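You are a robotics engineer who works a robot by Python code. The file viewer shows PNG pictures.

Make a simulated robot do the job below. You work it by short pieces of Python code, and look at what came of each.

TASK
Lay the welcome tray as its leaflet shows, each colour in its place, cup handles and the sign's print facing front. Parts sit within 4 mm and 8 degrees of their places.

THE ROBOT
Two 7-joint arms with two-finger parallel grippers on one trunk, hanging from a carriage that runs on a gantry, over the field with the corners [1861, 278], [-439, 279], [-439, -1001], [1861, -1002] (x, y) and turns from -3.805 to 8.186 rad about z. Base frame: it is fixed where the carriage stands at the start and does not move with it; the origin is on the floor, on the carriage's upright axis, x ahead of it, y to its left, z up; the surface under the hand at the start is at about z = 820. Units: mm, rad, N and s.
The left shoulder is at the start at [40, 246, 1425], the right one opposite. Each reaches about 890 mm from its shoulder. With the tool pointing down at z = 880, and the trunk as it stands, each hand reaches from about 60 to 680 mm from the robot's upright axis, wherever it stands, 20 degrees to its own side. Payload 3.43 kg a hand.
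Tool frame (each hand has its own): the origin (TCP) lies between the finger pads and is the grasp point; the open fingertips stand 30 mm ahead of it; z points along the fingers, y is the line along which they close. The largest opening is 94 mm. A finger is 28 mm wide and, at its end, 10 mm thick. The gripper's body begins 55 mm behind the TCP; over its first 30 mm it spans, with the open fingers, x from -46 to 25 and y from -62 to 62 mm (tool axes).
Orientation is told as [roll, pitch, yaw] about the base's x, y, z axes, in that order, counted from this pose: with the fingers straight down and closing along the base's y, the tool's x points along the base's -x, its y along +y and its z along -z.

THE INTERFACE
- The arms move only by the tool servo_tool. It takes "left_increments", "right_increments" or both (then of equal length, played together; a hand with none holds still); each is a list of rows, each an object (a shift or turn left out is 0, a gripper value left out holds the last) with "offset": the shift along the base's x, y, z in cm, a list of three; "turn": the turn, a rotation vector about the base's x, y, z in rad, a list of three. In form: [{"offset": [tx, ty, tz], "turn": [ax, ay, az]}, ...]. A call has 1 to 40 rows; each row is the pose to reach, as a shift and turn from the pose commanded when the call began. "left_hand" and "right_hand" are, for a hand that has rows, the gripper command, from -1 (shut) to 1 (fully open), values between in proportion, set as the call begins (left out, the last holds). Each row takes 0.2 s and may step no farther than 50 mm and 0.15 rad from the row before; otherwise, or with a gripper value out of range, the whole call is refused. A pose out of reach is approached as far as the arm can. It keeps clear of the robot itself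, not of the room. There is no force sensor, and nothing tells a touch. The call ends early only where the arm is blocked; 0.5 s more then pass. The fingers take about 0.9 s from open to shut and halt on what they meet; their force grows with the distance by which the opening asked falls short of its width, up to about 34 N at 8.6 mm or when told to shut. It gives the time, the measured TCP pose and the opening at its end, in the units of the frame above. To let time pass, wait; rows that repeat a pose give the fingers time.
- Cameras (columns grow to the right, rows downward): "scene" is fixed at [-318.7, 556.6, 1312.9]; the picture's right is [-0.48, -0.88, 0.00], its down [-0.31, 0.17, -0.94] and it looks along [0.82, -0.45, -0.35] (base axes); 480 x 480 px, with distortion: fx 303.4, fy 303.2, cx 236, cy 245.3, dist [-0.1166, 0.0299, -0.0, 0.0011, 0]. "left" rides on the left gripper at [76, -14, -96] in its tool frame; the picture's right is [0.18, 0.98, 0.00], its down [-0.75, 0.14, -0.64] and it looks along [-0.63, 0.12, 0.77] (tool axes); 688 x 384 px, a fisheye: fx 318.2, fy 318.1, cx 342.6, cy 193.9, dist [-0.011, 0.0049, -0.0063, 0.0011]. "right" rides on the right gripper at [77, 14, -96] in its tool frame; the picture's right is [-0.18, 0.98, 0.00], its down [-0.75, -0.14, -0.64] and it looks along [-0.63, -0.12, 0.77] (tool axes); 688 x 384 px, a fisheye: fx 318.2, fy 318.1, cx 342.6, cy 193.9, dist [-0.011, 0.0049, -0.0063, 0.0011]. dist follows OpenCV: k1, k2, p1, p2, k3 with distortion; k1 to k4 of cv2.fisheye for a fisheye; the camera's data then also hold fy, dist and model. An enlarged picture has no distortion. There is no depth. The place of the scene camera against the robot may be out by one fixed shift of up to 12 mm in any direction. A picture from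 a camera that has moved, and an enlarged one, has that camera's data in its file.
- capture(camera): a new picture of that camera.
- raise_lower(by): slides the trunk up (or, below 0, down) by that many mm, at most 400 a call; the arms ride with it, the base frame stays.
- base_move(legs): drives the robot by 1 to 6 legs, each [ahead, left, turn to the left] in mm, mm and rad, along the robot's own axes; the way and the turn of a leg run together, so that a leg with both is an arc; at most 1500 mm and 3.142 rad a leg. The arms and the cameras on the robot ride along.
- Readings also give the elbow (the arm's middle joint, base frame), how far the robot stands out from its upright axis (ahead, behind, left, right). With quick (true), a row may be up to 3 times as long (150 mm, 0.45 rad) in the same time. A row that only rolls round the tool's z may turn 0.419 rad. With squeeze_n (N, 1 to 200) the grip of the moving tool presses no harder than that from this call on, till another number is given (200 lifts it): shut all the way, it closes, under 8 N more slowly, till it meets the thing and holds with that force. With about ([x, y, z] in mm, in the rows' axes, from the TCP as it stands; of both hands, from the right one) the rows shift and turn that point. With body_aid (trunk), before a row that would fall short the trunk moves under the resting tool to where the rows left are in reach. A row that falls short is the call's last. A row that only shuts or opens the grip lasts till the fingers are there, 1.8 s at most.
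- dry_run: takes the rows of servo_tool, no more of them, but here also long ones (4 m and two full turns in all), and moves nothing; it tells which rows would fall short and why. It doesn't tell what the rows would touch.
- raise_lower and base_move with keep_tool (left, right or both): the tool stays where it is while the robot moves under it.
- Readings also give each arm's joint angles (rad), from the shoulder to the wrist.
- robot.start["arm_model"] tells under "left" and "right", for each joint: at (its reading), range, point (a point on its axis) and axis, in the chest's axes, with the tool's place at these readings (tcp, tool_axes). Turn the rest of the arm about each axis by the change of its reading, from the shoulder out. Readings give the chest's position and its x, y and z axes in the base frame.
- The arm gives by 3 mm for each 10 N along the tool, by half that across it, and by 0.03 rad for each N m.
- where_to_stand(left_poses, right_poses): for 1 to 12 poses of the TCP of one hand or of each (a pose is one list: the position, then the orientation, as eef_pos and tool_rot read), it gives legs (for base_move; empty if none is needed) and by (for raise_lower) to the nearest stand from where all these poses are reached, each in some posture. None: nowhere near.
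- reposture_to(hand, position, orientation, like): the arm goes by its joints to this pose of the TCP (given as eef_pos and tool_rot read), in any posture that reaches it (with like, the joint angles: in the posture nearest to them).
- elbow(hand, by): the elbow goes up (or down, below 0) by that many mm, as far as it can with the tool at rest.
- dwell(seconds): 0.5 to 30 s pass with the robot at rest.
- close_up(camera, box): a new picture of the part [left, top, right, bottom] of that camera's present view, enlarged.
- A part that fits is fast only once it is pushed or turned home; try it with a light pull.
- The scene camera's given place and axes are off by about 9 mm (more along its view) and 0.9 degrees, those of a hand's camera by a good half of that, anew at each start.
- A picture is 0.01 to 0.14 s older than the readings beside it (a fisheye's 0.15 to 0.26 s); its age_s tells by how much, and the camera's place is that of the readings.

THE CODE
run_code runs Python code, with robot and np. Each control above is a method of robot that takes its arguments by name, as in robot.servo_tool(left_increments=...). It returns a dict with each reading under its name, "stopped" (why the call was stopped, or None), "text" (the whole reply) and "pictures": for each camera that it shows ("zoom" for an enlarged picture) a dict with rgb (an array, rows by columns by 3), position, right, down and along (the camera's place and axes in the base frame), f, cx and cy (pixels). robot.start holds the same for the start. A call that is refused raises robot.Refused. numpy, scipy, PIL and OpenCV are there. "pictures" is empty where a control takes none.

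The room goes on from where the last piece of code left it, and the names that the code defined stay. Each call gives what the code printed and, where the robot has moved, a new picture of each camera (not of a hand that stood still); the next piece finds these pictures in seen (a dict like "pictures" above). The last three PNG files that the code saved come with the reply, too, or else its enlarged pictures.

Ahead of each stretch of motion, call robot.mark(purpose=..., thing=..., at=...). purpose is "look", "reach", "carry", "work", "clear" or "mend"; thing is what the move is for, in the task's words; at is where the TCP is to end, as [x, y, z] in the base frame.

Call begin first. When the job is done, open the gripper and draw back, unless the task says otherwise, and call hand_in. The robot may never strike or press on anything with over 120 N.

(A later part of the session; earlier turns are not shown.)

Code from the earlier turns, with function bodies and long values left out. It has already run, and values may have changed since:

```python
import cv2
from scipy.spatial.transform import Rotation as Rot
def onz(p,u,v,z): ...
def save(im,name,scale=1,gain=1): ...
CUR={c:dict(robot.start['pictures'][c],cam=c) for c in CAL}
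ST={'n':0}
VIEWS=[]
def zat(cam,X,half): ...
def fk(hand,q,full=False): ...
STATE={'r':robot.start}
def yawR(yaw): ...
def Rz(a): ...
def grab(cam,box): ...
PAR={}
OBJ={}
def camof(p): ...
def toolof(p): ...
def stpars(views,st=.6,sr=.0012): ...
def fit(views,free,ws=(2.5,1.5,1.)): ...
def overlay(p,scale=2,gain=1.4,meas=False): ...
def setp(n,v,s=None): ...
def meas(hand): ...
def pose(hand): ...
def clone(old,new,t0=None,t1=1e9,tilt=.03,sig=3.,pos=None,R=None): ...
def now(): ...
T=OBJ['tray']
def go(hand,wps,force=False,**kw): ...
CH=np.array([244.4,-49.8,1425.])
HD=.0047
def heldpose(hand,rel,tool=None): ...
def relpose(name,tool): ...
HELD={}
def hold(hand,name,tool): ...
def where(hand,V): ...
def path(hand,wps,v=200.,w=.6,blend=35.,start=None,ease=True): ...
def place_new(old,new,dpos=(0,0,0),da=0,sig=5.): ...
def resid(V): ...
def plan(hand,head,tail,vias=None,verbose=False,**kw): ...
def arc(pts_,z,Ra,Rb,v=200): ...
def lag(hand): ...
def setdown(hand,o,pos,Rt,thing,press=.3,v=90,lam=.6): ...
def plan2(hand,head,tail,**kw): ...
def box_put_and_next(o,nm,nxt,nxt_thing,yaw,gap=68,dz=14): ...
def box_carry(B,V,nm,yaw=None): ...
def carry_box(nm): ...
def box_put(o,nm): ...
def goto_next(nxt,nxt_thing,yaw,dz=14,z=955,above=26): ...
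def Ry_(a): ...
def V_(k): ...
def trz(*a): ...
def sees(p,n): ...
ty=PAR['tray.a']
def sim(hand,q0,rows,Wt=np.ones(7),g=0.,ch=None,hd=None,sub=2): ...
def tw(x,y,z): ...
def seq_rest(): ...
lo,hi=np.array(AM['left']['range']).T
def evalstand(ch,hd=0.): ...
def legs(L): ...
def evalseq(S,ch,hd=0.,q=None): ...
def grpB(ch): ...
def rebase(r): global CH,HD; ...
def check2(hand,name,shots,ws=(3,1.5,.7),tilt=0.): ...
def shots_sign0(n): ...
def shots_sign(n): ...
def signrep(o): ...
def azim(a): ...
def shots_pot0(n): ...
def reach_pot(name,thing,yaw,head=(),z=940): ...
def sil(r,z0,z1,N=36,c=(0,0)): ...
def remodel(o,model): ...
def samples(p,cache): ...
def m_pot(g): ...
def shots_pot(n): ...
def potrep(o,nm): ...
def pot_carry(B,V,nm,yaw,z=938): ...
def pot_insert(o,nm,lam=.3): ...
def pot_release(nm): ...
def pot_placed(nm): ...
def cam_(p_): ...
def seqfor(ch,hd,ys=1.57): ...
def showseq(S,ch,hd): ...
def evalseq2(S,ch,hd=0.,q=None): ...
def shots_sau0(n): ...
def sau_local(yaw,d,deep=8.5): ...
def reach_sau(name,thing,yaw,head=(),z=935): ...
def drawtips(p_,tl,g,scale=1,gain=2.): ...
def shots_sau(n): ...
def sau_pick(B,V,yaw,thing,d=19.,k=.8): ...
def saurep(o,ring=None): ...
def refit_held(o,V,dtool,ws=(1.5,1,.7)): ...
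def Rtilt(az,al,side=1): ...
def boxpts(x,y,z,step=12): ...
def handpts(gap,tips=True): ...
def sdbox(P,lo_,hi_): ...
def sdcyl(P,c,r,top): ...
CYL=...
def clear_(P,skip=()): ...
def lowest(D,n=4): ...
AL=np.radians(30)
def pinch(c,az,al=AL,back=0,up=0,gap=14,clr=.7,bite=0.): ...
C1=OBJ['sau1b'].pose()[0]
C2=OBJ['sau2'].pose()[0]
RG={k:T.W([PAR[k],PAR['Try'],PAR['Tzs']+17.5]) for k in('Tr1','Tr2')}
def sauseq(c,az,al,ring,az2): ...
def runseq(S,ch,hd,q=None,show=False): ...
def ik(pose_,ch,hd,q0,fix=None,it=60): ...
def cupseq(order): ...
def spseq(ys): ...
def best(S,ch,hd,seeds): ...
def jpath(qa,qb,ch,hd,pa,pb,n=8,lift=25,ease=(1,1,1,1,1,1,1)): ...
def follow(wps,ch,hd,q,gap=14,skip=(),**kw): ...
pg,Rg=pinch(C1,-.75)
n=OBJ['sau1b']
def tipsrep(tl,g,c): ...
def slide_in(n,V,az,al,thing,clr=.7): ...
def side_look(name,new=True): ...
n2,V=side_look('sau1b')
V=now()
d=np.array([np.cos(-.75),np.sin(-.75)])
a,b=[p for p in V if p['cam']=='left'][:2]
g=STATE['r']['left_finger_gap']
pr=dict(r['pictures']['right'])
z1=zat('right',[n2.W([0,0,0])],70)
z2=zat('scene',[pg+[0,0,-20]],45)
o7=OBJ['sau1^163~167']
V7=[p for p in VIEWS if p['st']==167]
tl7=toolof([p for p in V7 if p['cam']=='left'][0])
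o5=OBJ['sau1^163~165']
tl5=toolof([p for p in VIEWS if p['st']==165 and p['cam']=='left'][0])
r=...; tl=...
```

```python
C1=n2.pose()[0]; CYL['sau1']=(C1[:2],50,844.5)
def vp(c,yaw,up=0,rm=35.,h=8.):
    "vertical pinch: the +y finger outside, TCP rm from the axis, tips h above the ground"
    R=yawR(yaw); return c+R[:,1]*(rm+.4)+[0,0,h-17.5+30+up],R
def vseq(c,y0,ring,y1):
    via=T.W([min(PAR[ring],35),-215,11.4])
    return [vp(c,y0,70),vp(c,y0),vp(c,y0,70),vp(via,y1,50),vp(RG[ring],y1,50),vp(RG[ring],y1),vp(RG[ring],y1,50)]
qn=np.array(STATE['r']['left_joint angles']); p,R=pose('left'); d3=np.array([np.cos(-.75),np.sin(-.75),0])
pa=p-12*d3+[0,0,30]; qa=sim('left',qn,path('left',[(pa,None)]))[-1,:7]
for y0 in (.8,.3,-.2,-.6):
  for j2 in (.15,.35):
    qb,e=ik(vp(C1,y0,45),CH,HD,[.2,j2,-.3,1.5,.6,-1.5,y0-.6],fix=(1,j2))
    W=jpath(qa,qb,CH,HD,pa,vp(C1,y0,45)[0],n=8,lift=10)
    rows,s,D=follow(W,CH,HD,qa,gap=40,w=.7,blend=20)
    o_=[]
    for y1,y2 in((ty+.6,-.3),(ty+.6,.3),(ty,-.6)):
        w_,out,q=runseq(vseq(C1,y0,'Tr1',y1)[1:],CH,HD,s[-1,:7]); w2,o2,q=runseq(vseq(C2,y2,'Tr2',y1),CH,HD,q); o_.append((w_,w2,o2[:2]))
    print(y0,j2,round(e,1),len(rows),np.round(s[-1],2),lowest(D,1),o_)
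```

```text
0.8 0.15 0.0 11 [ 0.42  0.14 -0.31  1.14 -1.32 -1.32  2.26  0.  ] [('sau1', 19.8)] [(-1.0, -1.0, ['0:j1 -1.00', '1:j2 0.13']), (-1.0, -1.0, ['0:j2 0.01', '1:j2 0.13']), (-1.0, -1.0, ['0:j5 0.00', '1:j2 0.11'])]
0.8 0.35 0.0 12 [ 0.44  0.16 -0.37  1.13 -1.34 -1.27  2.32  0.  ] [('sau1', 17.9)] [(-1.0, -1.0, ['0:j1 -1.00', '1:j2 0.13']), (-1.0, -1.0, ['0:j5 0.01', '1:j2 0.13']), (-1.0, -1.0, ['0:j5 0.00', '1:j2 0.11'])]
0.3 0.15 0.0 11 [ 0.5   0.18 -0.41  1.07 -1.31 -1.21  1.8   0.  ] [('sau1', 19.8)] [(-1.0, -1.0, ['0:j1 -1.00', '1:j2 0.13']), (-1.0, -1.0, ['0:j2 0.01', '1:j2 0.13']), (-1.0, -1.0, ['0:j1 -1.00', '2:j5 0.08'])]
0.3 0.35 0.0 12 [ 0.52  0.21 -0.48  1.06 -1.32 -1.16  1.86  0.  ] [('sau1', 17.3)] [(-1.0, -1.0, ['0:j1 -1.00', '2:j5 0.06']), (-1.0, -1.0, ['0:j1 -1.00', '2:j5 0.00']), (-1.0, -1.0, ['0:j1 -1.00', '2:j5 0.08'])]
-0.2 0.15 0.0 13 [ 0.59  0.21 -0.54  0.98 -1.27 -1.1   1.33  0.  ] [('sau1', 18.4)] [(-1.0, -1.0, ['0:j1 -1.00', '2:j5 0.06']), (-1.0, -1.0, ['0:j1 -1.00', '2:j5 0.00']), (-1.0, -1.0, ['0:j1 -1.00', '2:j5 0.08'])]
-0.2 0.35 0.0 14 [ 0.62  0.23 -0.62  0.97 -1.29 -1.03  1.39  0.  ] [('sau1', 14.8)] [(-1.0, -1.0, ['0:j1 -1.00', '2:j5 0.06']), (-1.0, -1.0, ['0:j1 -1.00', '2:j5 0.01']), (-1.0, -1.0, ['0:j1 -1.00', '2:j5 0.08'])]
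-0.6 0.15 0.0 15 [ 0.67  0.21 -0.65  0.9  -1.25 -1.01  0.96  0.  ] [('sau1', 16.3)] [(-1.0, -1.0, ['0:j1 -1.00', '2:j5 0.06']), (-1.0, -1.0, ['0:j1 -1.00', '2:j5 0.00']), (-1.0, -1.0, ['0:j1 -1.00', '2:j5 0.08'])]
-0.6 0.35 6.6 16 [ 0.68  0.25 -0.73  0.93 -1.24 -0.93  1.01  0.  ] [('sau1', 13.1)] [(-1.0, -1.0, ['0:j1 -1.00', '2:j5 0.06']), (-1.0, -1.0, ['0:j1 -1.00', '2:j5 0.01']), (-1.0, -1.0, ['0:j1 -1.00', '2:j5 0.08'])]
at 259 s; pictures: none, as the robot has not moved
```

```python
for y0 in (.8,.3,-.2,-.6):
  for j5 in (0,.4,.8):
   for ea in ((1,)*7,(1,1,1,1,.6,1.6,.7)):
    qb,e=ik(vp(C1,y0,45),CH,HD,[.2,.1,-.2,1.5,j5,-1.5,y0-j5],fix=(4,j5))
    W=jpath(qa,qb,CH,HD,pa,vp(C1,y0,45)[0],n=8,lift=15,ease=ea)
    rows,s,D=follow(W,CH,HD,qa,gap=40,w=.7,blend=20)
    o_=[]
    for y1,y2 in((ty+.6,-.3),(ty,-.6)):
        w_,out,q=runseq(vseq(C1,y0,'Tr1',y1)[1:],CH,HD,s[-1,:7]); w2,o2,q=runseq(vseq(C2,y2,'Tr2',y1),CH,HD,q); o_.append((w_,out[:1],w2,o2[:2]))
    print(y0,j5,ea[5],len(rows),np.round(s[-1,:7],2),lowest(D,1)[0],o_)
```

```text
0.8 0 1 10 [ 0.21 -0.01 -0.12  1.34 -0.58 -1.55  1.43] ('sau1', 20.8) [(0.01, ['1:j2 0.10'], -0.11, ['0:j2 0.04', '1:j2 0.10']), (0.04, ['1:j2 0.10'], -0.13, ['0:j2 0.04', '1:j2 0.10'])]
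0.8 0 1.6 12 [ 0.17 -0.03 -0.2   1.38 -0.06 -1.56  0.98] ('sau1', 18.4) [(0.11, ['0:j2 0.12'], 0.02, ['0:j2 0.03', '1:j2 0.06']), (0.07, ['0:j2 0.12'], 0.02, ['0:j2 0.02', '1:j2 0.05'])]
0.8 0.4 1 11 [ 0.18 -0.03 -0.16  1.37 -0.28 -1.56  1.17] ('sau1', 20.6) [(0.05, ['0:j2 0.15'], 0.0, ['0:j2 0.03', '1:j2 0.07']), (0.05, ['0:j2 0.15'], -0.07, ['0:j2 0.03', '1:j2 0.07'])]
0.8 0.4 1.6 14 [ 0.19 -0.07 -0.28  1.34  0.56 -1.55  0.45] ('sau1', 18.7) [(0.02, ['0:j2 0.02'], -0.02, ['0:j2 0.02', '1:j2 -0.02']), (0.02, ['0:j2 0.02'], -0.02, ['0:j2 0.01', '1:j2 -0.02'])]
0.8 0.8 1 12 [ 0.17 -0.04 -0.21  1.38  0.02 -1.56  0.91] ('sau1', 20.5) [(0.11, ['0:j2 0.11'], 0.03, ['0:j2 0.03', '1:j2 0.05']), (0.09, ['0:j2 0.11'], 0.02, ['0:j2 0.02', '1:j2 0.04'])]
0.8 0.8 1.6 15 [ 0.29 -0.2  -0.23  1.2   1.17 -1.44 -0.18] ('cup1', 18.2) [(-0.14, ['0:j2 -0.14'], -1.0, ['0:j2 -0.13', '1:j2 -0.24']), (-0.14, ['0:j2 -0.14'], -0.21, ['0:j2 -0.10', '1:j2 -0.21'])]
0.3 0 1 12 [ 0.3   0.02 -0.11  1.23 -0.83 -1.5   1.15] ('sau1', 20.4) [(0.02, ['1:j2 0.12'], -0.14, ['0:j2 0.05', '1:j2 0.11']), (0.0, ['1:j2 0.12'], -1.0, ['0:j5 0.01', '1:j2 0.11'])]
0.3 0 1.6 14 [ 0.23 -0.02 -0.14  1.32 -0.31 -1.54  0.67] ('sau1', 18.5) [(0.11, ['0:j2 0.15'], 0.02, ['0:j2 0.03', '1:j2 0.06']), (0.06, ['0:j2 0.15'], -0.03, ['0:j2 0.03', '1:j2 0.06'])]
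0.3 0.4 1 12 [ 0.25 -0.01 -0.11  1.29 -0.55 -1.53  0.88] ('sau1', 20.4) [(0.03, ['1:j2 0.11'], -0.07, ['0:j2 0.03', '1:j2 0.08']), (0.05, ['1:j2 0.11'], -0.1, ['0:j2 0.03', '1:j2 0.08'])]
0.3 0.4 1.6 15 [ 0.22 -0.06 -0.22  1.32  0.26 -1.54  0.18] ('cup1', 16.7) [(0.07, ['0:j2 0.07'], -0.01, ['0:j2 0.03', '1:j2 -0.01']), (0.07, ['0:j2 0.07'], -0.0, ['0:j2 0.02', '1:j2 -0.00'])]
0.3 0.8 1 13 [ 0.22 -0.03 -0.15  1.32 -0.25 -1.54  0.62] ('mat', 20.2) [(0.11, ['0:j2 0.14'], 0.02, ['0:j2 0.03', '1:j2 0.06']), (0.07, ['0:j2 0.14'], 0.02, ['0:j2 0.02', '1:j2 0.05'])]
0.3 0.8 1.6 17 [ 0.28 -0.13 -0.24  1.23  0.85 -1.5  -0.36] ('cup1', 6.7) [(-0.06, ['0:j2 -0.06'], -0.15, ['0:j2 -0.04', '1:j2 -0.15']), (-0.06, ['0:j2 -0.06'], -0.14, ['0:j2 -0.04', '1:j2 -0.14'])]
-0.2 0 1 14 [ 0.42  0.07 -0.19  1.08 -1.04 -1.4   0.9 ] ('sau1', 20.0) [(0.0, ['2:j5 0.00'], -1.0, ['0:j5 0.00', '1:j2 0.13']), (-1.0, ['2:j1 -1.00'], -1.0, ['0:j5 0.01', '1:j2 0.11'])]
-0.2 0 1.6 16 [ 0.31 -0.01 -0.12  1.21 -0.55 -1.51  0.39] ('sau1', 17.8) [(0.05, ['1:j2 0.12'], 0.01, ['0:j2 0.03', '1:j2 0.07']), (0.07, ['1:j2 0.12'], -0.03, ['0:j2 0.03', '1:j2 0.06'])]
-0.2 0.4 1 14 [ 0.36  0.02 -0.13  1.15 -0.8  -1.48  0.63] ('sau1', 19.9) [(0.03, ['1:j2 0.13'], -0.11, ['0:j2 0.04', '1:j2 0.09']), (0.05, ['1:j2 0.13'], -0.12, ['0:j2 0.04', '1:j2 0.09'])]
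-0.2 0.4 1.6 17 [ 0.27 -0.05 -0.17  1.26 -0.01 -1.53 -0.09] ('h1', 11.9) [(0.1, ['0:j2 0.10'], 0.01, ['0:j2 0.03', '1:j2 0.01']), (0.1, ['0:j2 0.10'], 0.01, ['0:j2 0.02', '1:j2 0.01'])]
-0.2 0.8 1 15 [ 0.31 -0.01 -0.12  1.21 -0.51 -1.51  0.35] ('sau1', 19.6) [(0.09, ['1:j2 0.11'], 0.01, ['0:j2 0.03', '1:j2 0.06']), (0.07, ['1:j2 0.11'], -0.03, ['0:j2 0.03', '1:j2 0.06'])]
-0.2 0.8 1.6 19 [ 0.29 -0.1  -0.22  1.21  0.55 -1.51 -0.59] ('cup1', 3.2) [(-0.0, ['0:j2 -0.00'], -0.11, ['0:j2 -0.01', '1:j2 -0.11']), (-0.0, ['0:j2 -0.00'], -0.1, ['0:j2 -0.02', '1:j2 -0.10'])]
-0.6 0 1 16 [ 0.53  0.12 -0.34  0.96 -1.13 -1.28  0.67] ('sp1', 16.4) [(-1.0, ['2:j1 -1.00'], -1.0, ['0:j2 0.03', '1:j2 0.13']), (-1.0, ['2:j1 -1.00'], -1.0, ['0:j5 0.02', '1:j2 0.11'])]
-0.6 0 1.6 18 [ 0.39  0.02 -0.15  1.1  -0.73 -1.46  0.18] ('sp1', 16.4) [(0.04, ['1:j2 0.13'], 0.0, ['0:j2 0.03', '1:j2 0.07']), (0.07, ['1:j2 0.13'], -0.07, ['0:j2 0.03', '1:j2 0.07'])]
-0.6 0.4 1 17 [ 0.46  0.06 -0.21  1.03 -0.96 -1.39  0.44] ('sp1', 16.4) [(0.03, ['2:j2 0.03'], -0.14, ['0:j2 0.04', '1:j2 0.11']), (0.01, ['2:j5 0.01'], -0.14, ['0:j5 0.03', '1:j2 0.11'])]
-0.6 0.4 1.6 19 [ 0.32 -0.04 -0.16  1.19 -0.21 -1.51 -0.31] ('h1', 9.6) [(0.1, ['0:j2 0.12'], 0.02, ['0:j2 0.03', '1:j2 0.02']), (0.1, ['0:j2 0.12'], 0.02, ['0:j2 0.02', '1:j2 0.02'])]
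-0.6 0.8 1 17 [ 0.39  0.01 -0.15  1.11 -0.7  -1.47  0.16] ('sp1', 16.4) [(0.04, ['1:j2 0.13'], 0.0, ['0:j2 0.03', '1:j2 0.07']), (0.07, ['1:j2 0.13'], -0.07, ['0:j2 0.03', '1:j2 0.07'])]
-0.6 0.8 1.6 21 [ 0.32 -0.09 -0.2   1.18  0.33 -1.5  -0.79] ('h1', 1.4) [(0.03, ['0:j2 0.03'], -0.09, ['0:j2 -0.00', '1:j2 -0.09']), (0.03, ['0:j2 0.03'], -0.09, ['0:j2 -0.01', '1:j2 -0.09'])]
at 259 s; pictures: none, as the robot has not moved
```

```python
y0=.8; qb,e=ik(vp(C1,y0,45),CH,HD,[.2,.1,-.2,1.5,.8,-1.5,0],fix=(4,.8))
W=[(pa,None,70)]+[w_+(150,) for w_ in jpath(qa,qb,CH,HD,pa,vp(C1,y0,40,35.5,7)[0],n=8,lift=15)]+[vp(C1,y0,22,35.5,7)+(60,)]
rows,s,D=follow(W,CH,HD,qn,gap=14,skip=('mat','sau1'),w=.6,blend=20); print(len(rows),np.round(s[-1],2),lowest(D,3))
robot.mark(purpose='mend',thing='first saucer',at=list(map(float,vp(C1,y0,0,35.5,7)[0])))
go('left',W,settle=True,w=.6,blend=20)
def shots_sauv(n):
    zat('left',[n.W([0,0,0])],62); grab('left',[120,20,420,320]); zat('scene',[n.W([0,0,0])],65)
B,V=check2('left',n2.name,shots_sauv); save(np.hstack([overlay(V[0],1,1.2),overlay(V[-1],688/480,1.2)[:688,:688]]),'a.png')
tipsrep(toolof(V[0]),36,B.pose()[0])
```

```text
17 [ 0.18 -0.04 -0.21  1.31  0.03 -1.49  0.9   0.  ] [('holders', 15.2), ('sp1', 28.8), ('h1', 32.0)]
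t 262.9 left meas [ 694.8 -196.   885.1] [-0.0035 -0.0011  0.7972] aim [ 695.5 -195.3  885.7] gap 13.6 q [ 0.18 -0.04 -0.21  1.3   0.06 -1.48  0.87]
sau1b^179 (389, 0.043) moved [-0.13  1.05 -0.01] [0. 0. 0.]
{'sau1b^179': (389, 0.04)}
seen-aim [-0.35 -0.74 -0.96] [-0.     -0.0034 -0.0022]
upper in r 16.47 h 27.98 side 1.64
lower in r 52.41 h 27.88 side 1.64
lower out r 62.41 h 27.85 side 1.64
at 263 s; pictures: scene, left, a.png
```

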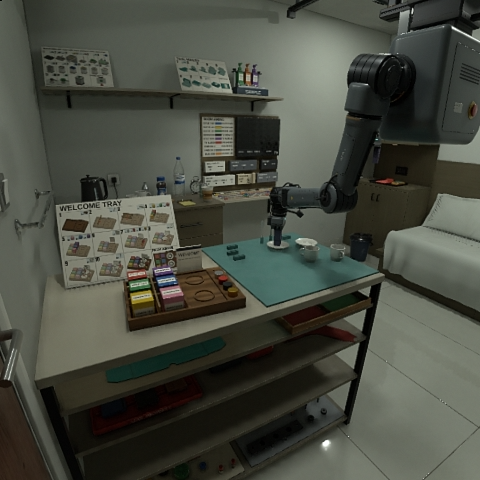

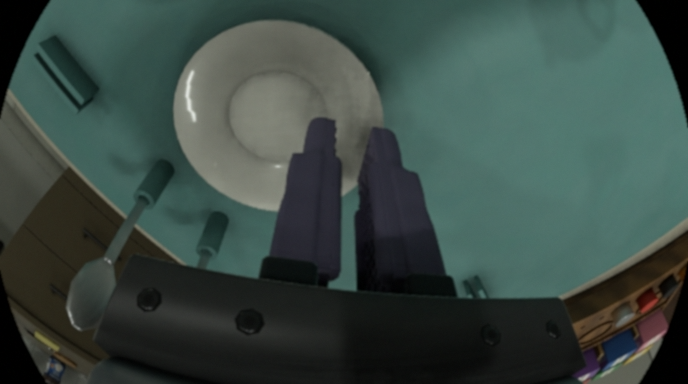

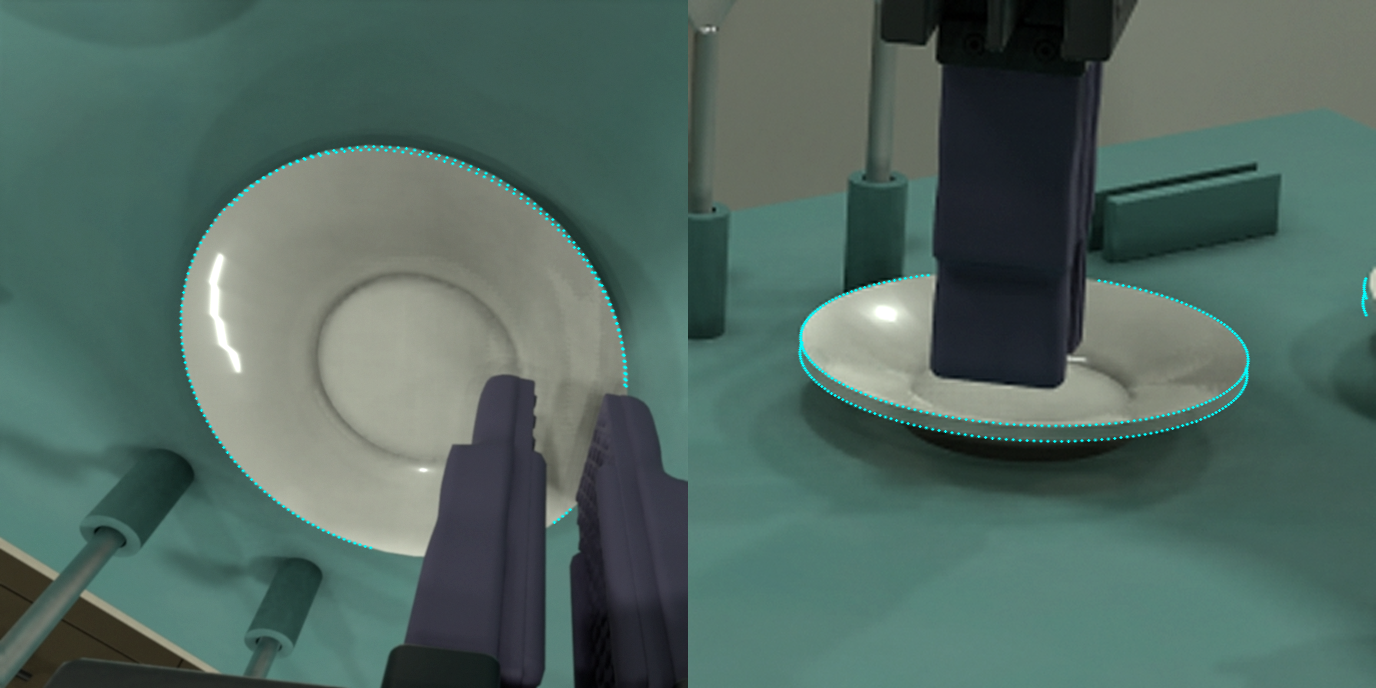

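```python
a=V[0]; c=camof(a); c0=B.pose()[0]; pts=[(318,355),(415,272),(345,300),(345,425),(410,462),(480,295)]
for h in(4,6,8,10):
    print(h,np.round([np.hypot(*(onz(c,u,v,c0[2]-17.5+h)-c0)[:2]) for u,v in pts],1))
def vdown(B,V,yaw,thing,rm=35.5,h=7.5,grip=36):
    tl=toolof([p for p in V if p['cam']=='left'][0]); p,R=pose('left'); tg,Rg=vp(B.pose()[0],yaw,0,rm,h); e=(tl[0]-p)*.8; a=tg-e
    robot.mark(purpose='reach',thing=thing,at=list(map(float,tg)))
    go('left',[(np.r_[a[:2],p[2]-6],Rg,10 if grip else 40),(a,None,20)],grip=grip,blend=10,contact=True,settle=True)
vdown(B,V,y0,'first saucer')
B2,V=check2('left',B.name,shots_sauv); save(np.hstack([overlay(V[0],1,1.2),overlay(V[-1],688/480,1.2)[:688,:688]]),'a.png')
tipsrep(toolof(V[0]),STATE['r']['left_finger_gap'],B2.pose()[0])
```

```text
4 [24.8 24.6 23.5 26.6 27.4 25.4]
6 [24.2 25.2 23.6 25.3 26.  26.1]
8 [23.7 25.9 23.8 24.  24.6 26.7]
10 [23.2 26.6 24.  22.7 23.1 27.4]
t 265.4 left meas [ 697.3 -193.7  866. ] [-0.0037 -0.0012  0.7973] aim [ 695.9 -193.5  865.1] gap 35.3 q [ 0.2  -0.05 -0.2   1.23  0.06 -1.42  0.87]
sau1b^181 (401, 0.037) moved [ 0.41 -0.11 -0.13] [0. 0. 0.]
{'sau1b^181': (401, 0.04)}
seen-aim [ 1.37 -0.4   0.54] [-0.0018 -0.0027 -0.0025]
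upper in r 16.97 h 9.00 side -0.87
lower in r 52.25 h 8.88 side -0.87
lower out r 62.25 h 8.85 side -0.87
at 265 s; pictures: scene, left, a.png
```

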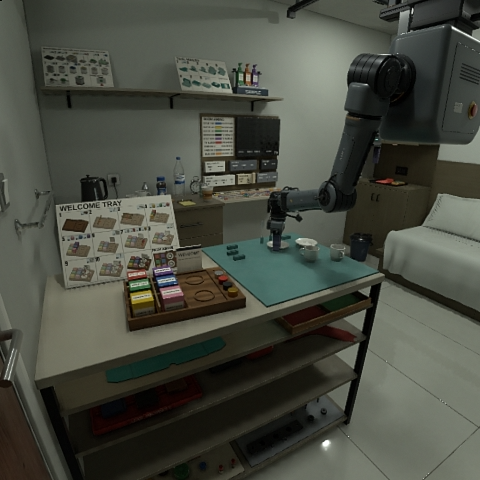

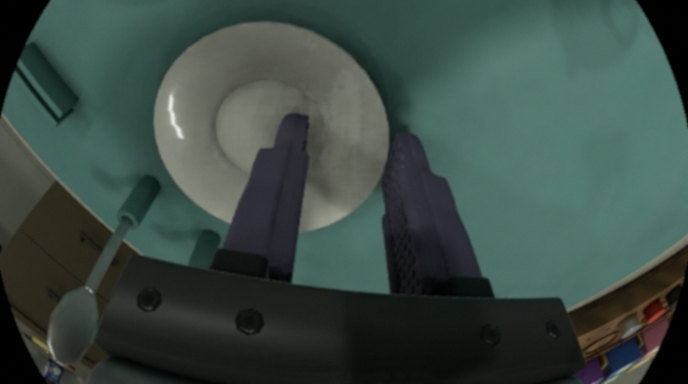

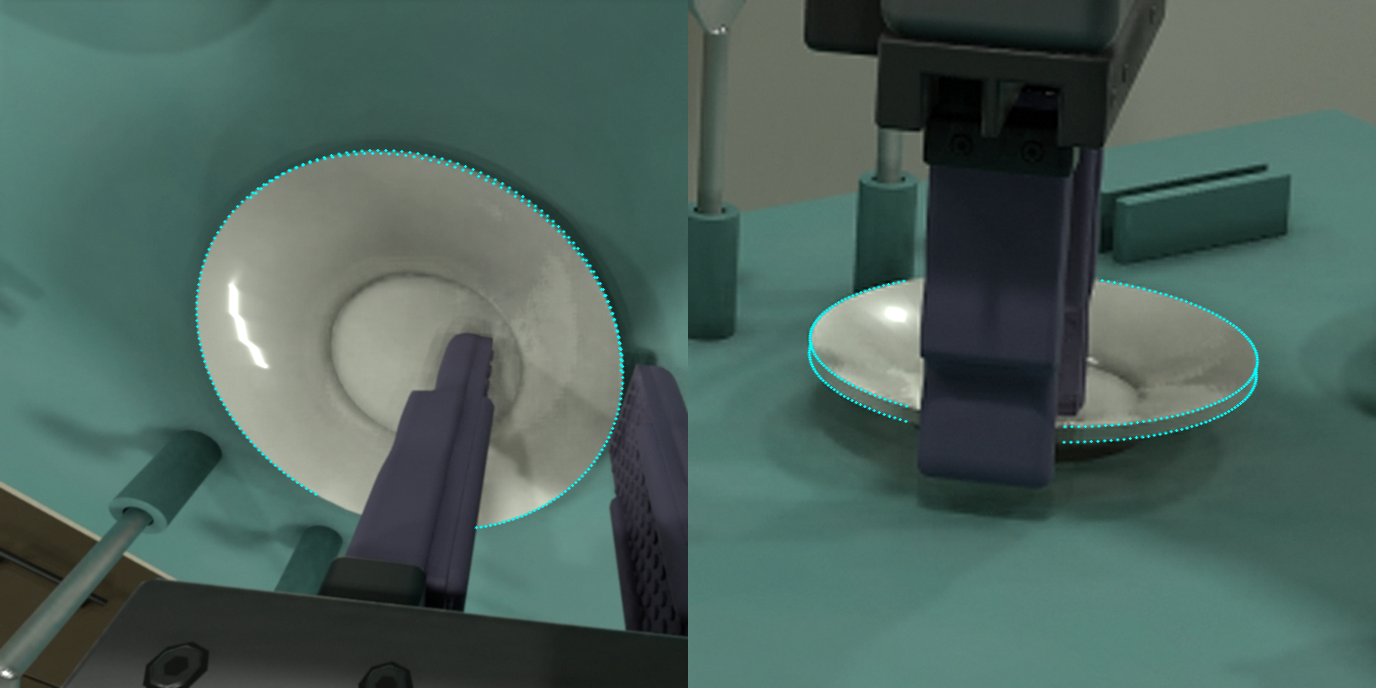

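```python
tl=toolof(V[0])
go('left',[],grip='shut',extra=dict(squeeze_n=20),contact=True,settle=True)
hold('left',B2.name,tl)
def widefit(name,shots,ws=(8,5,3,1.5,.7),tilt=.1):
    c0,R1=OBJ[name].pose(); n=clone(name,name.split('~')[0]+'~%d'%ST['n'],pos=c0,R=R1,t1=ST['n'],sig=8,tilt=tilt); shots(n); V=now()
    r=fit(V,stpars(V)+n.pp,ws=ws); tl=toolof([p for p in V if p['cam']=='left'][0]); HELD['left']=(n.name,relpose(n.name,tl))
    print(r,'in hand',np.round(HELD['left'][1][0],2),'axis',np.round(tl[1].T@n.pose()[1][:,2],3)); return n,V
o,V=widefit(B2.name,shots_sauv); saurep(o); where('left',V)
save(np.hstack([overlay(V[0],1,1.2),overlay(V[-1],688/480,1.2)[:688,:688]]),'a.png')
tipsrep(toolof(V[0]),STATE['r']['left_finger_gap'],o.pose()[0])
```

```text
t 267.0 left meas [ 697.9 -193.9  867. ] [-0.0068 -0.0012  0.7951] aim [ 695.9 -193.5  865.1] gap 26.1 q [ 0.2  -0.05 -0.2   1.23  0.05 -1.43  0.86]
(295, 0.046) in hand [  0.51 -36.1   22.75] axis [-0.002 -0.03  -1.   ]
sau1b^181~183 rim centre [ 723.  -219.3  845. ] tilt [ 0.018 -0.017] foot in tray [ 274.98 -500.23  -27.11] 
seen-aim [1.6  0.19 2.5 ] [-0.0024 -0.0053 -0.0059]
upper in r 22.62 h 10.13 side -0.51
lower in r 48.72 h 9.98 side -0.51
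lower out r 58.72 h 9.92 side -0.51
at 267 s; pictures: scene, left, a.png
```

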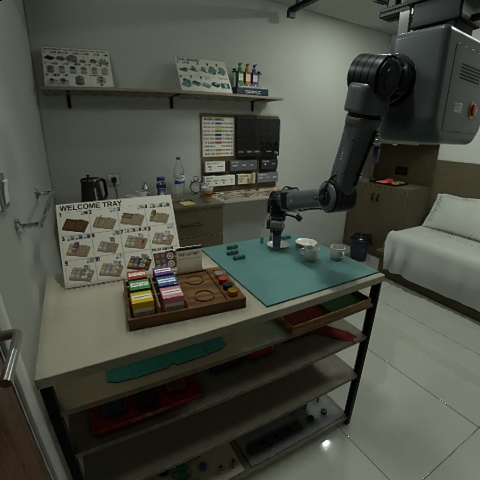

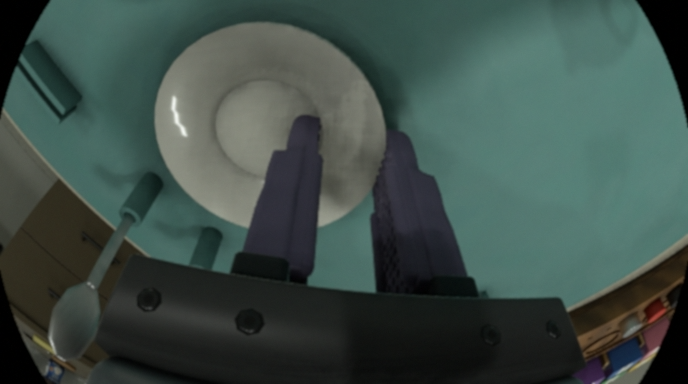

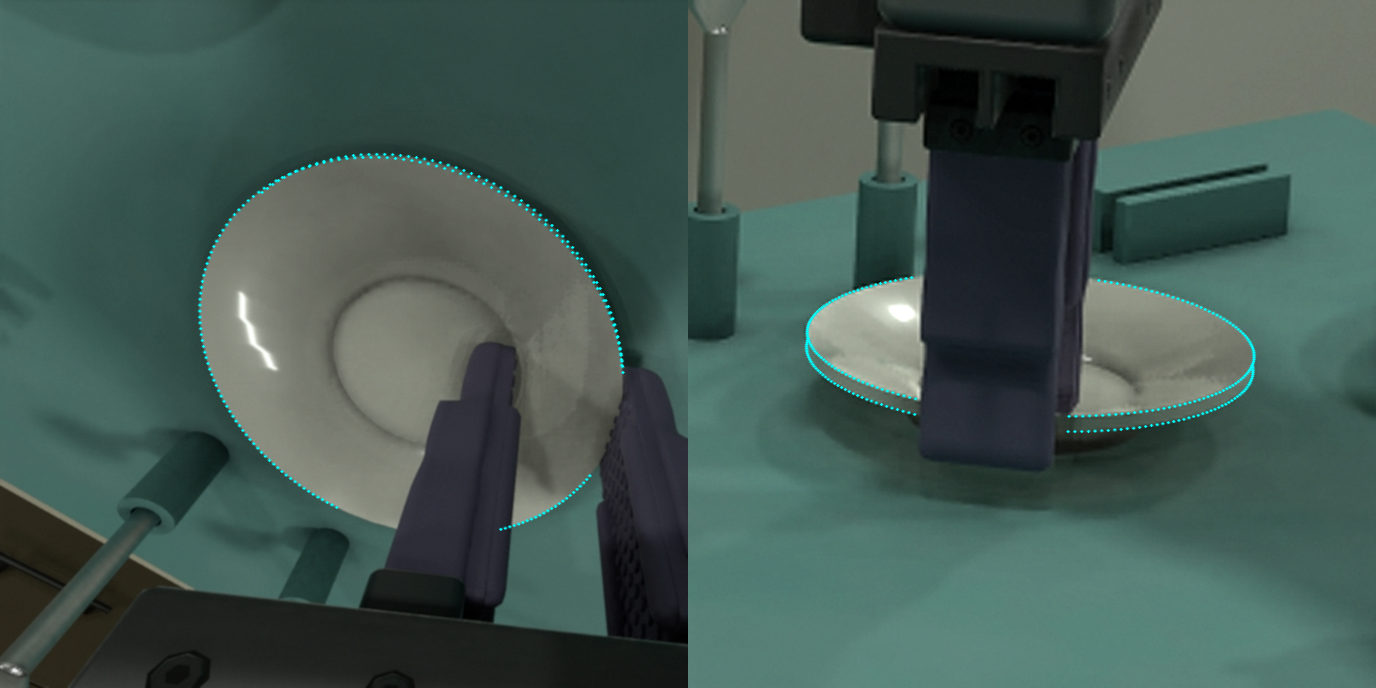

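```python
p,R=pose('left'); robot.mark(purpose='carry',thing='first saucer',at=list(map(float,vp(RG['Tr1'],ty+.6)[0])))
go('left',[(p+[0,0,13],None,25)],settle=True,contact=True)
def widefit2(shots,tilts=(0,.06,.12,.2),ws=(4,2,1.2,.7)):
    name,rel=HELD['left']; tl=meas('left'); c0,R1=heldpose('left',rel,tl); n=clone(name,name.split('~')[0]+'~%d'%ST['n'],pos=c0,R=R1,t1=ST['n'],sig=5,tilt=.2); shots(n); V=now(); bst=None
    piv=tl[0]+tl[1]@[0,13,25]
    for th in tilts:
        Rs=Rot.from_rotvec(tl[1][:,0]*th).as_matrix()
        if (Rs@(c0-piv))[2]>(c0-piv)[2]: Rs=Rs.T
        c1=piv+Rs@(c0-piv); z=Rs@R1[:,2]
        setpose(n,c1,z)
        for k in stpars(V): PAR[k]=0.
        r=fit(V,stpars(V)+n.pp,ws=ws); sc=r[0]/(r[1]+.05)
        if bst is None or sc>bst[0]: bst=(sc,r,{k:PAR[k] for k in stpars(V)+n.pp})
    PAR.update(bst[2]); tl=toolof([p for p in V if p['cam']=='left'][0]); HELD['left']=(n.name,relpose(n.name,tl))
    print(bst[1],'in hand',np.round(HELD['left'][1][0],2),'axis',np.round(tl[1].T@n.pose()[1][:,2],3)); return n,V
def setpose(n,c,z):
    for k,v in zip('xyz',c): setp(n.name+'.'+k,v,5.)
    setp(n.name+'.a',0,1e-4); setp(n.name+'.r',-np.arcsin(z[1]),.2); setp(n.name+'.p',np.arctan2(z[0],z[2]),.2)
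o,V=widefit2(shots_sauv); saurep(o); where('left',V)
save(np.hstack([overlay(V[0],1,1.2),overlay(V[-1],688/480,1.2)[:688,:688]]),'a.png')
```

```text
t 269.0 left meas [ 696.4 -193.6  877.6] [0.0013 0.0005 0.797 ] aim [ 695.9 -193.5  878.1] gap 0.1 q [ 0.19 -0.04 -0.21  1.27  0.06 -1.46  0.87]
(149, 0.256) in hand [  1.05 -35.16  28.3 ] axis [-0.029 -0.124 -0.992]
sau1b^181~185 rim centre [ 721.7 -220.3  848.9] tilt [ 0.109 -0.066] foot in tray [ 272.11 -500.67  -23.12] 
seen-aim [ 1.54 -1.26 -0.88] [ 0.0002  0.0005 -0.0021]
at 269 s; pictures: scene, left, a.png
```

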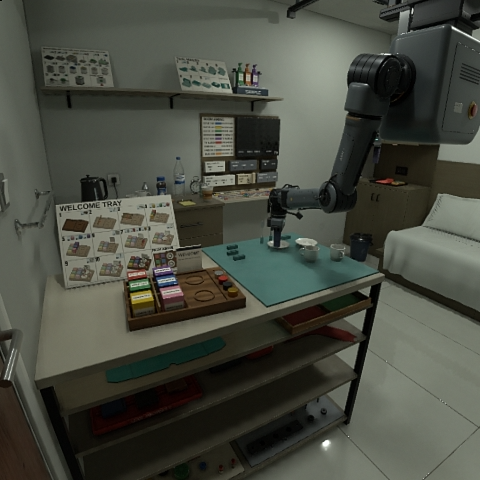

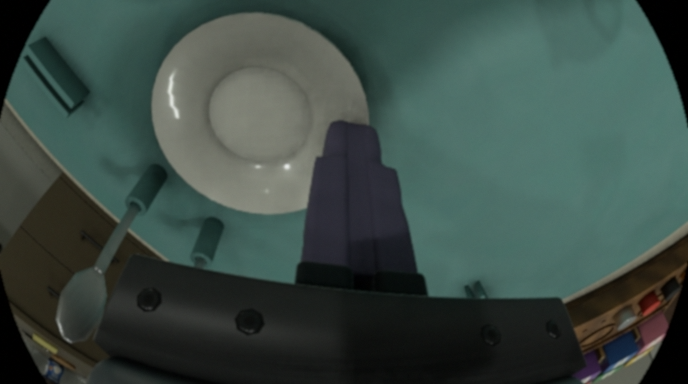

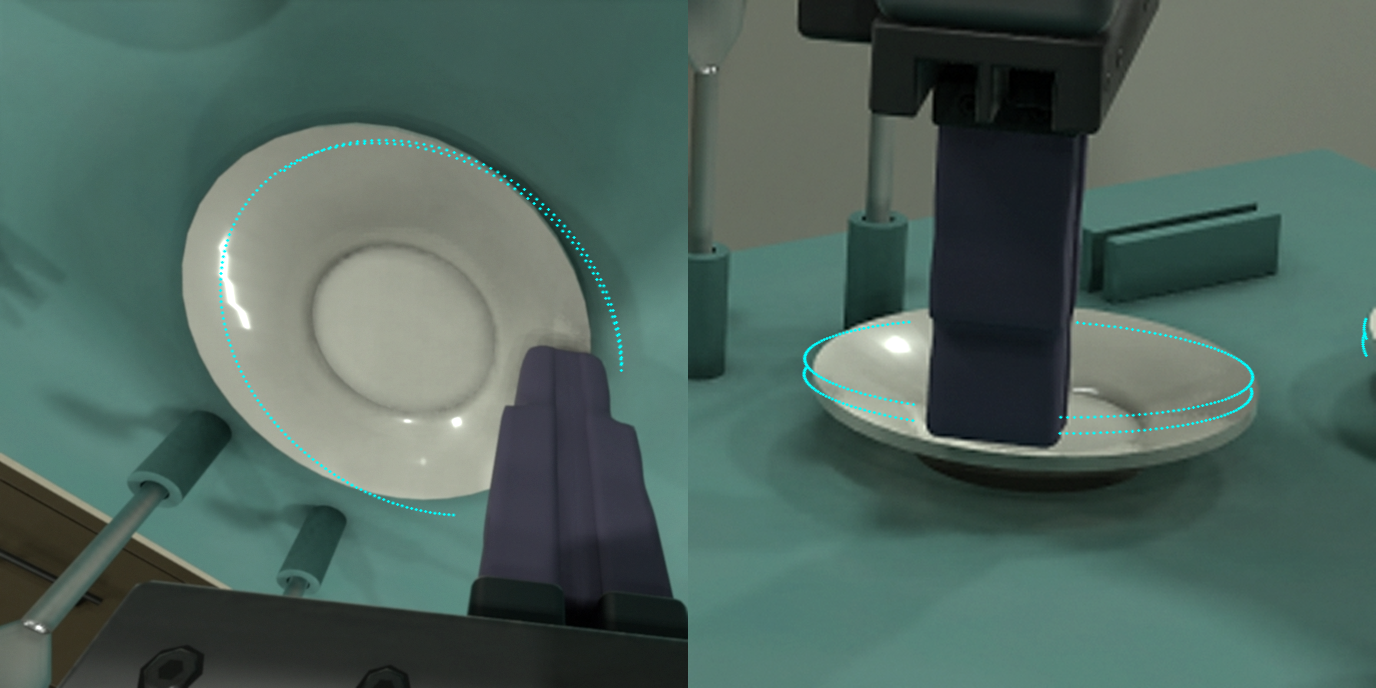

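```python
nm=HELD.pop('left')[0]; OBJ[nm].t1=OBJ[nm].t0-1
n=clone(nm,'sau1c',pos=np.array([727,-222,844.3]),R=np.eye(3),sig=6,tilt=0); n.pp=n.pp[:3]
V=now()
for k in stpars(V): PAR[k]=0.
print(fit(V,stpars(V)+n.pp,ws=(10,6,3,1.5,.7)),np.round(n.pose()[0],2)); resid(V); where('left',V)
save(np.hstack([overlay(V[0],1,1.2),overlay(V[2],688/480,1.2)[:688,:688]]),'a.png'); tipsrep(toolof(V[0]),0,n.pose()[0])
```

```text
(403, 0.031) [ 726.46 -225.96  843.66]
{'sau1c': (403, 0.03)}
seen-aim [ 1.46 -1.16 -1.16] [ 0.0002  0.0006 -0.0021]
upper in r 42.32 h 20.74 side -1.83
lower in r 42.32 h 20.74 side -1.83
lower out r 52.31 h 20.75 side -1.83
at 269 s; pictures: a.png
```

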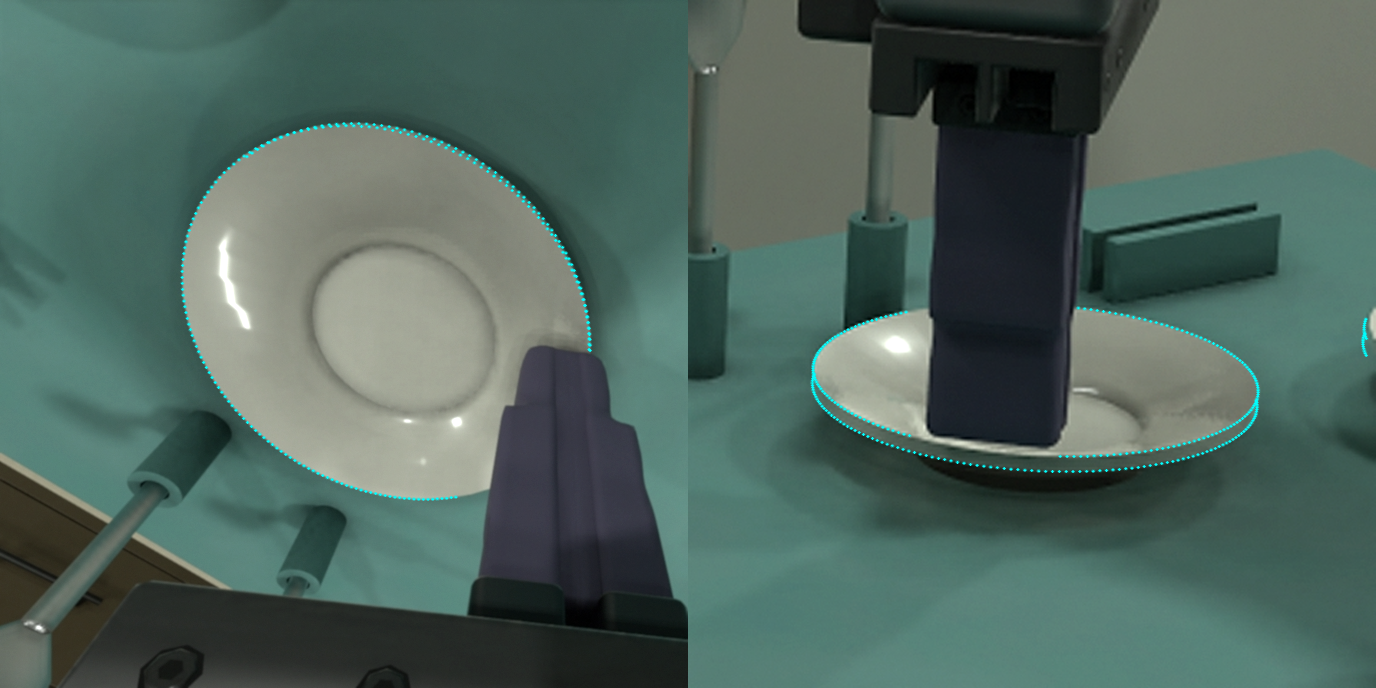

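```python
setp('sau1c.z',844.2,.05); print(fit(V,stpars(V)+n.pp,ws=(1.5,.7)),np.round(n.pose()[0],2)); B=n
tl=toolof(V[0]); p,R=pose('left'); tg,Rg=vp(B.pose()[0],y0,0,47.5,10); e=(tl[0]-p)*.5; a=tg-e
robot.mark(purpose='mend',thing='first saucer',at=list(map(float,tg)))
go('left',[(np.r_[a[:2],p[2]],Rg,8),(a,None,12)],grip=16,blend=5,contact=True,settle=True)
def loosefit(name,shots,cands,ws=(5,3,1.5,.7)):
    c0,R1=OBJ[name].pose(); n=clone(name,name.split('^')[0]+'^%d'%ST['n'],pos=c0,R=R1,sig=5,tilt=.2); shots(n); V=now(); bst=None
    for c1,z in cands(c0):
        setpose(n,c1,z)
        for k in stpars(V): PAR[k]=0.
        r=fit(V,stpars(V)+n.pp,ws=ws); sc=r[0]/(r[1]+.05)
        if bst is None or sc>bst[0]: bst=(sc,r,{k:PAR[k] for k in stpars(V)+n.pp})
    PAR.update(bst[2]); print(bst[1]); return n,V
def tipc(c0):
    u=Rg[:,1]; piv=c0+27.5*u-[0,0,17.5]
    for th in(0,.09,.18,.26,.34):
        Rs=Rot.from_rotvec(np.cross([0,0,1],u)*th).as_matrix(); yield piv+Rs@(c0-piv),Rs[:,2]
B2,V=loosefit(B.name,shots_sauv,tipc); saurep(B2); where('left',V)
tl=toolof(V[0]); g=STATE['r']['left_finger_gap']; c,Rs=B2.pose()
for nm,X in(('inner tip',[0,-g/2-.4,30]),('inner corner',[14,-g/2-.4,30]),('outer tip',[0,g/2-.4,30])):
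    q=Rs.T@(tl[0]+tl[1]@X-c); print(nm,'r %.2f h %.2f'%(np.hypot(*q[:2]),q[2]+17.5))
save(np.hstack([overlay(V[0],1,1.2),overlay(V[2],688/480,1.2)[:688,:688]]),'a.png')
```

```text
(402, 0.071) [ 725.52 -225.32  844.19]
t 272.1 left meas [ 691.  -191.7  868. ] [ 0.0003 -0.0017  0.7965] aim [ 690.7 -191.6  867.2] gap 16.0 q [ 0.18 -0.04 -0.2   1.25  0.06 -1.44  0.86]
(371, 0.036)
sau1c^187 rim centre [ 720.4 -222.4  852.3] tilt [-0.216  0.237] foot in tray [ 277.31 -507.6   -18.91] 
seen-aim [0.55 0.3  1.2 ] [ 0.0023 -0.001  -0.003 ]
inner tip r 36.85 h 15.31
inner corner r 38.73 h 15.02
outer tip r 51.99 h 20.45
at 272 s; pictures: scene, left, a.png
```

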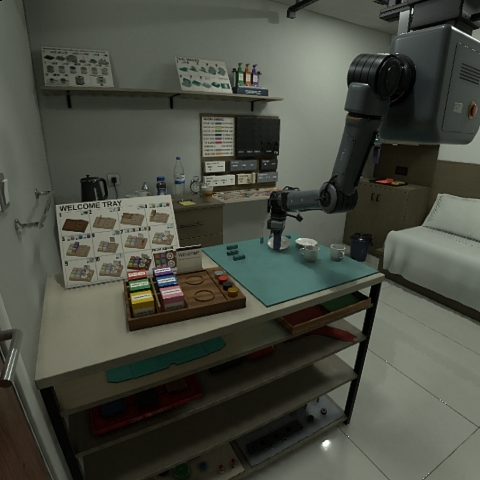

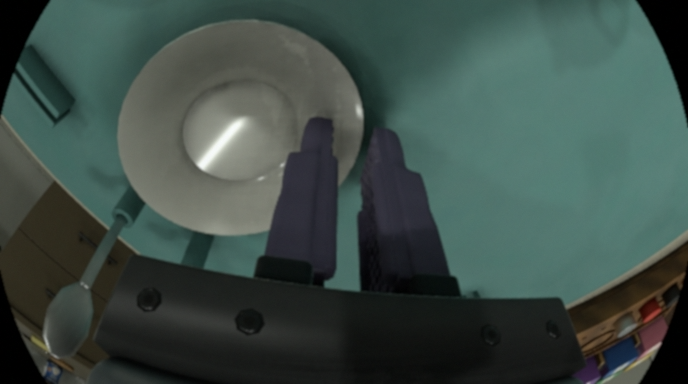

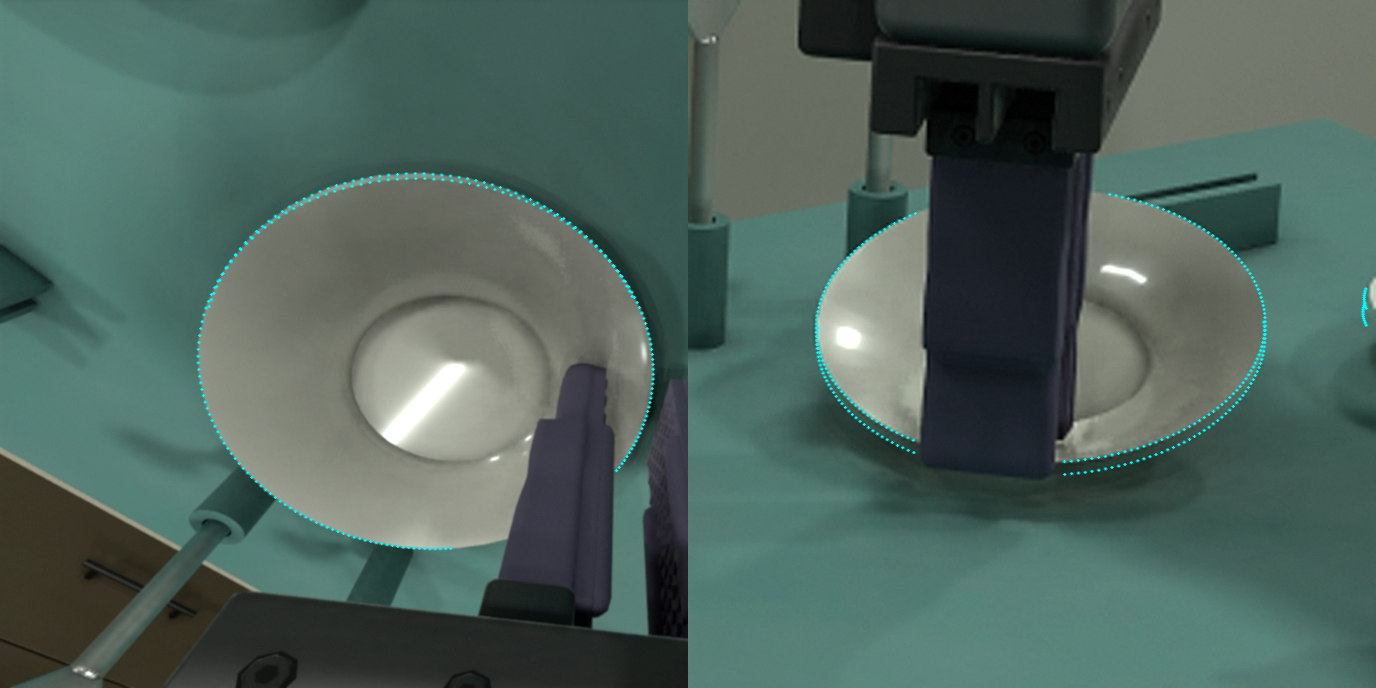

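```python
TILT=np.radians(10)
def form(c,hd,d=28.,h=12.5,up=0,tilt=TILT):
    "both hands' TCP poses about rim centre c: inner fingertip corners d from the axis, h above the foot"
    out={}; f=np.array([np.cos(hd),np.sin(hd),0]); l=np.array([-np.sin(hd),np.cos(hd),0])
    for hand,s in(('left',1),('right',-1)):
        z=-s*l*np.sin(tilt)-np.array([0,0,np.cos(tilt)]); x=s*l*np.cos(tilt)-np.array([0,0,np.sin(tilt)]); R=np.c_[x,np.cross(z,x),z]
        out[hand]=(c+s*d*l+[0,0,h-17.5+up]-R@[-14,YOFF[hand],30],R)
    return out
YOFF={'left':-.4,'right':0.}
def ik2(hand,pose_,ch,hd,q0,fix=None,it=80):
    Rb=Rz(hd); x=Rb.T@(np.array(pose_[0])-ch); Rt=Rb.T@pose_[1]; q=np.array(q0,float); W=np.ones(7)
    if fix is not None: q[fix[0]]=fix[1]; W[fix[0]]=0
    for _ in range(it):
        p,R,ps,ax=fk(hand,q,True); e=np.r_[x-p,200*Rot.from_matrix(Rt@R.T).as_rotvec()]
        if np.linalg.norm(e)<.05: break
        J=np.vstack([np.cross(ax,p-ps).T,200*ax.T]); dq=(W[:,None]*J.T)@np.linalg.solve((J*W)@J.T+100*np.eye(6),e); q=np.clip(q+dq*min(1,.4/np.abs(dq).max()),lo,hi)
    return q,np.linalg.norm(e)
def follow2(hand,wps,ch,hd,q,gap=14,skip=(),**kw):
    Rb=Rz(hd); x,R=fk(hand,q); st=(Rb@x+ch,Rb@R); rows=path(hand,wps,start=st,**kw); s=sim(hand,q,rows,hd=hd,sub=2); D={}; HP=handpts(gap)*[1,1 if hand=='left' else -1,1]
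    for qq in s:
        x,R,ps,_=fk(hand,qq[:7],True); P=(HP@R.T+x)@Rb.T+ch
        for k,v in clear_(P,skip).items(): D[k]=min(D.get(k,1e9),v)
    return rows,s,D
Cs=np.array([725.5,-225.3,844.25]); CYL['sau1']=(Cs[:2],50,844.5)
qL=np.array(STATE['r']['left_joint angles']); qR=np.array(STATE['r']['right_joint angles'])
for dist in (360,400,440):
    hd=.04; ch=np.r_[Cs[:2]-dist*np.array([np.cos(hd),np.sin(hd)]),CH[2]]; F=form(Cs,hd,up=20)
    for j5 in(0,.3):
        for hand,sg in(('left',1),):
            q,e=ik2(hand,F[hand],ch,hd,[0,.2,-.6,1.7,.2,-1.5,-1.1],fix=(4,j5)); _,_,ps,_=fk(hand,q,True); print(dist,hand,round(e,2),np.round(q,2),np.round(ps[3]),np.round(ps[4]),np.round(ps[5]))
    q2,e=ik2('right',F['right'],ch,hd,q*[1,1,1,1,1,1,1]); print('  right',round(e,2),np.round(q2,2),np.round(fk('right',q2,True)[2][3]))
    rows,s,D=follow2('right',[form(Cs,hd,up=100)['right'],F['right']],ch,hd,qR,gap=90,w=.7); print('  right by rows',len(rows),np.round(s[-1],2),np.round(fk('right',s[-1,:7],True)[2][3]),lowest(D,3))
```

```text
360 left 0.0 [-0.15 -0.13 -0.31  1.61  0.   -1.45 -1.28] [  20.  193. -335.] [ 286.  104. -385.] [ 360.   80. -390.]
360 left 0.0 [-0.15 -0.16 -0.34  1.6   0.3  -1.45 -1.55] [  20.  181. -333.] [ 283.   83. -381.] [ 360.   80. -390.]
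  right 0.0 [-0.15 -0.16 -0.34  1.6   0.3  -1.45 -1.55] [  19. -181. -333.]
  right by rows 16 [ -1.15   2.57   0.61   1.96  -0.37  -0.35   1.5  350.67] [ 319. -416.   96.] [('sp2', 175.2), ('sp1', 208.5), ('sau2', 211.6)]
400 left 0.01 [-0.04 -0.16 -0.27  1.49  0.   -1.45 -1.31] [  57.  183. -334.] [ 325.  101. -385.] [ 400.   80. -390.]
400 left 0.02 [-0.04 -0.2  -0.29  1.48  0.3  -1.45 -1.59] [  57.  170. -331.] [ 323.   80. -381.] [ 400.   80. -390.]
  right 0.0 [-0.04 -0.2  -0.29  1.48  0.3  -1.45 -1.59] [  57. -170. -331.]
  right by rows 16 [ -1.15   2.57   0.62   1.86  -0.37  -0.25   1.47 354.22] [ 319. -415.   96.] [('sp2', 185.5), ('sau2', 212.4), ('sp1', 219.4)]
440 left 0.02 [ 0.08 -0.19 -0.22  1.36  0.   -1.44 -1.34] [  96.  175. -328.] [ 365.  100. -383.] [ 440.   80. -390.]
440 left 0.0 [ 0.08 -0.24 -0.23  1.35  0.3  -1.43 -1.62] [  96.  160. -324.] [ 363.   78. -379.] [ 440.   80. -390.]
  right 0.0 [ 0.08 -0.23 -0.23  1.35  0.3  -1.43 -1.62] [  96. -160. -325.]
  right by rows 16 [ -1.15   2.57   0.62   1.76  -0.37  -0.16   1.44 362.18] [ 319. -415.   96.] [('sp2', 199.0), ('sau2', 219.1), ('signholder', 230.9)]
at 272 s; pictures: none, as the robot has not moved
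```

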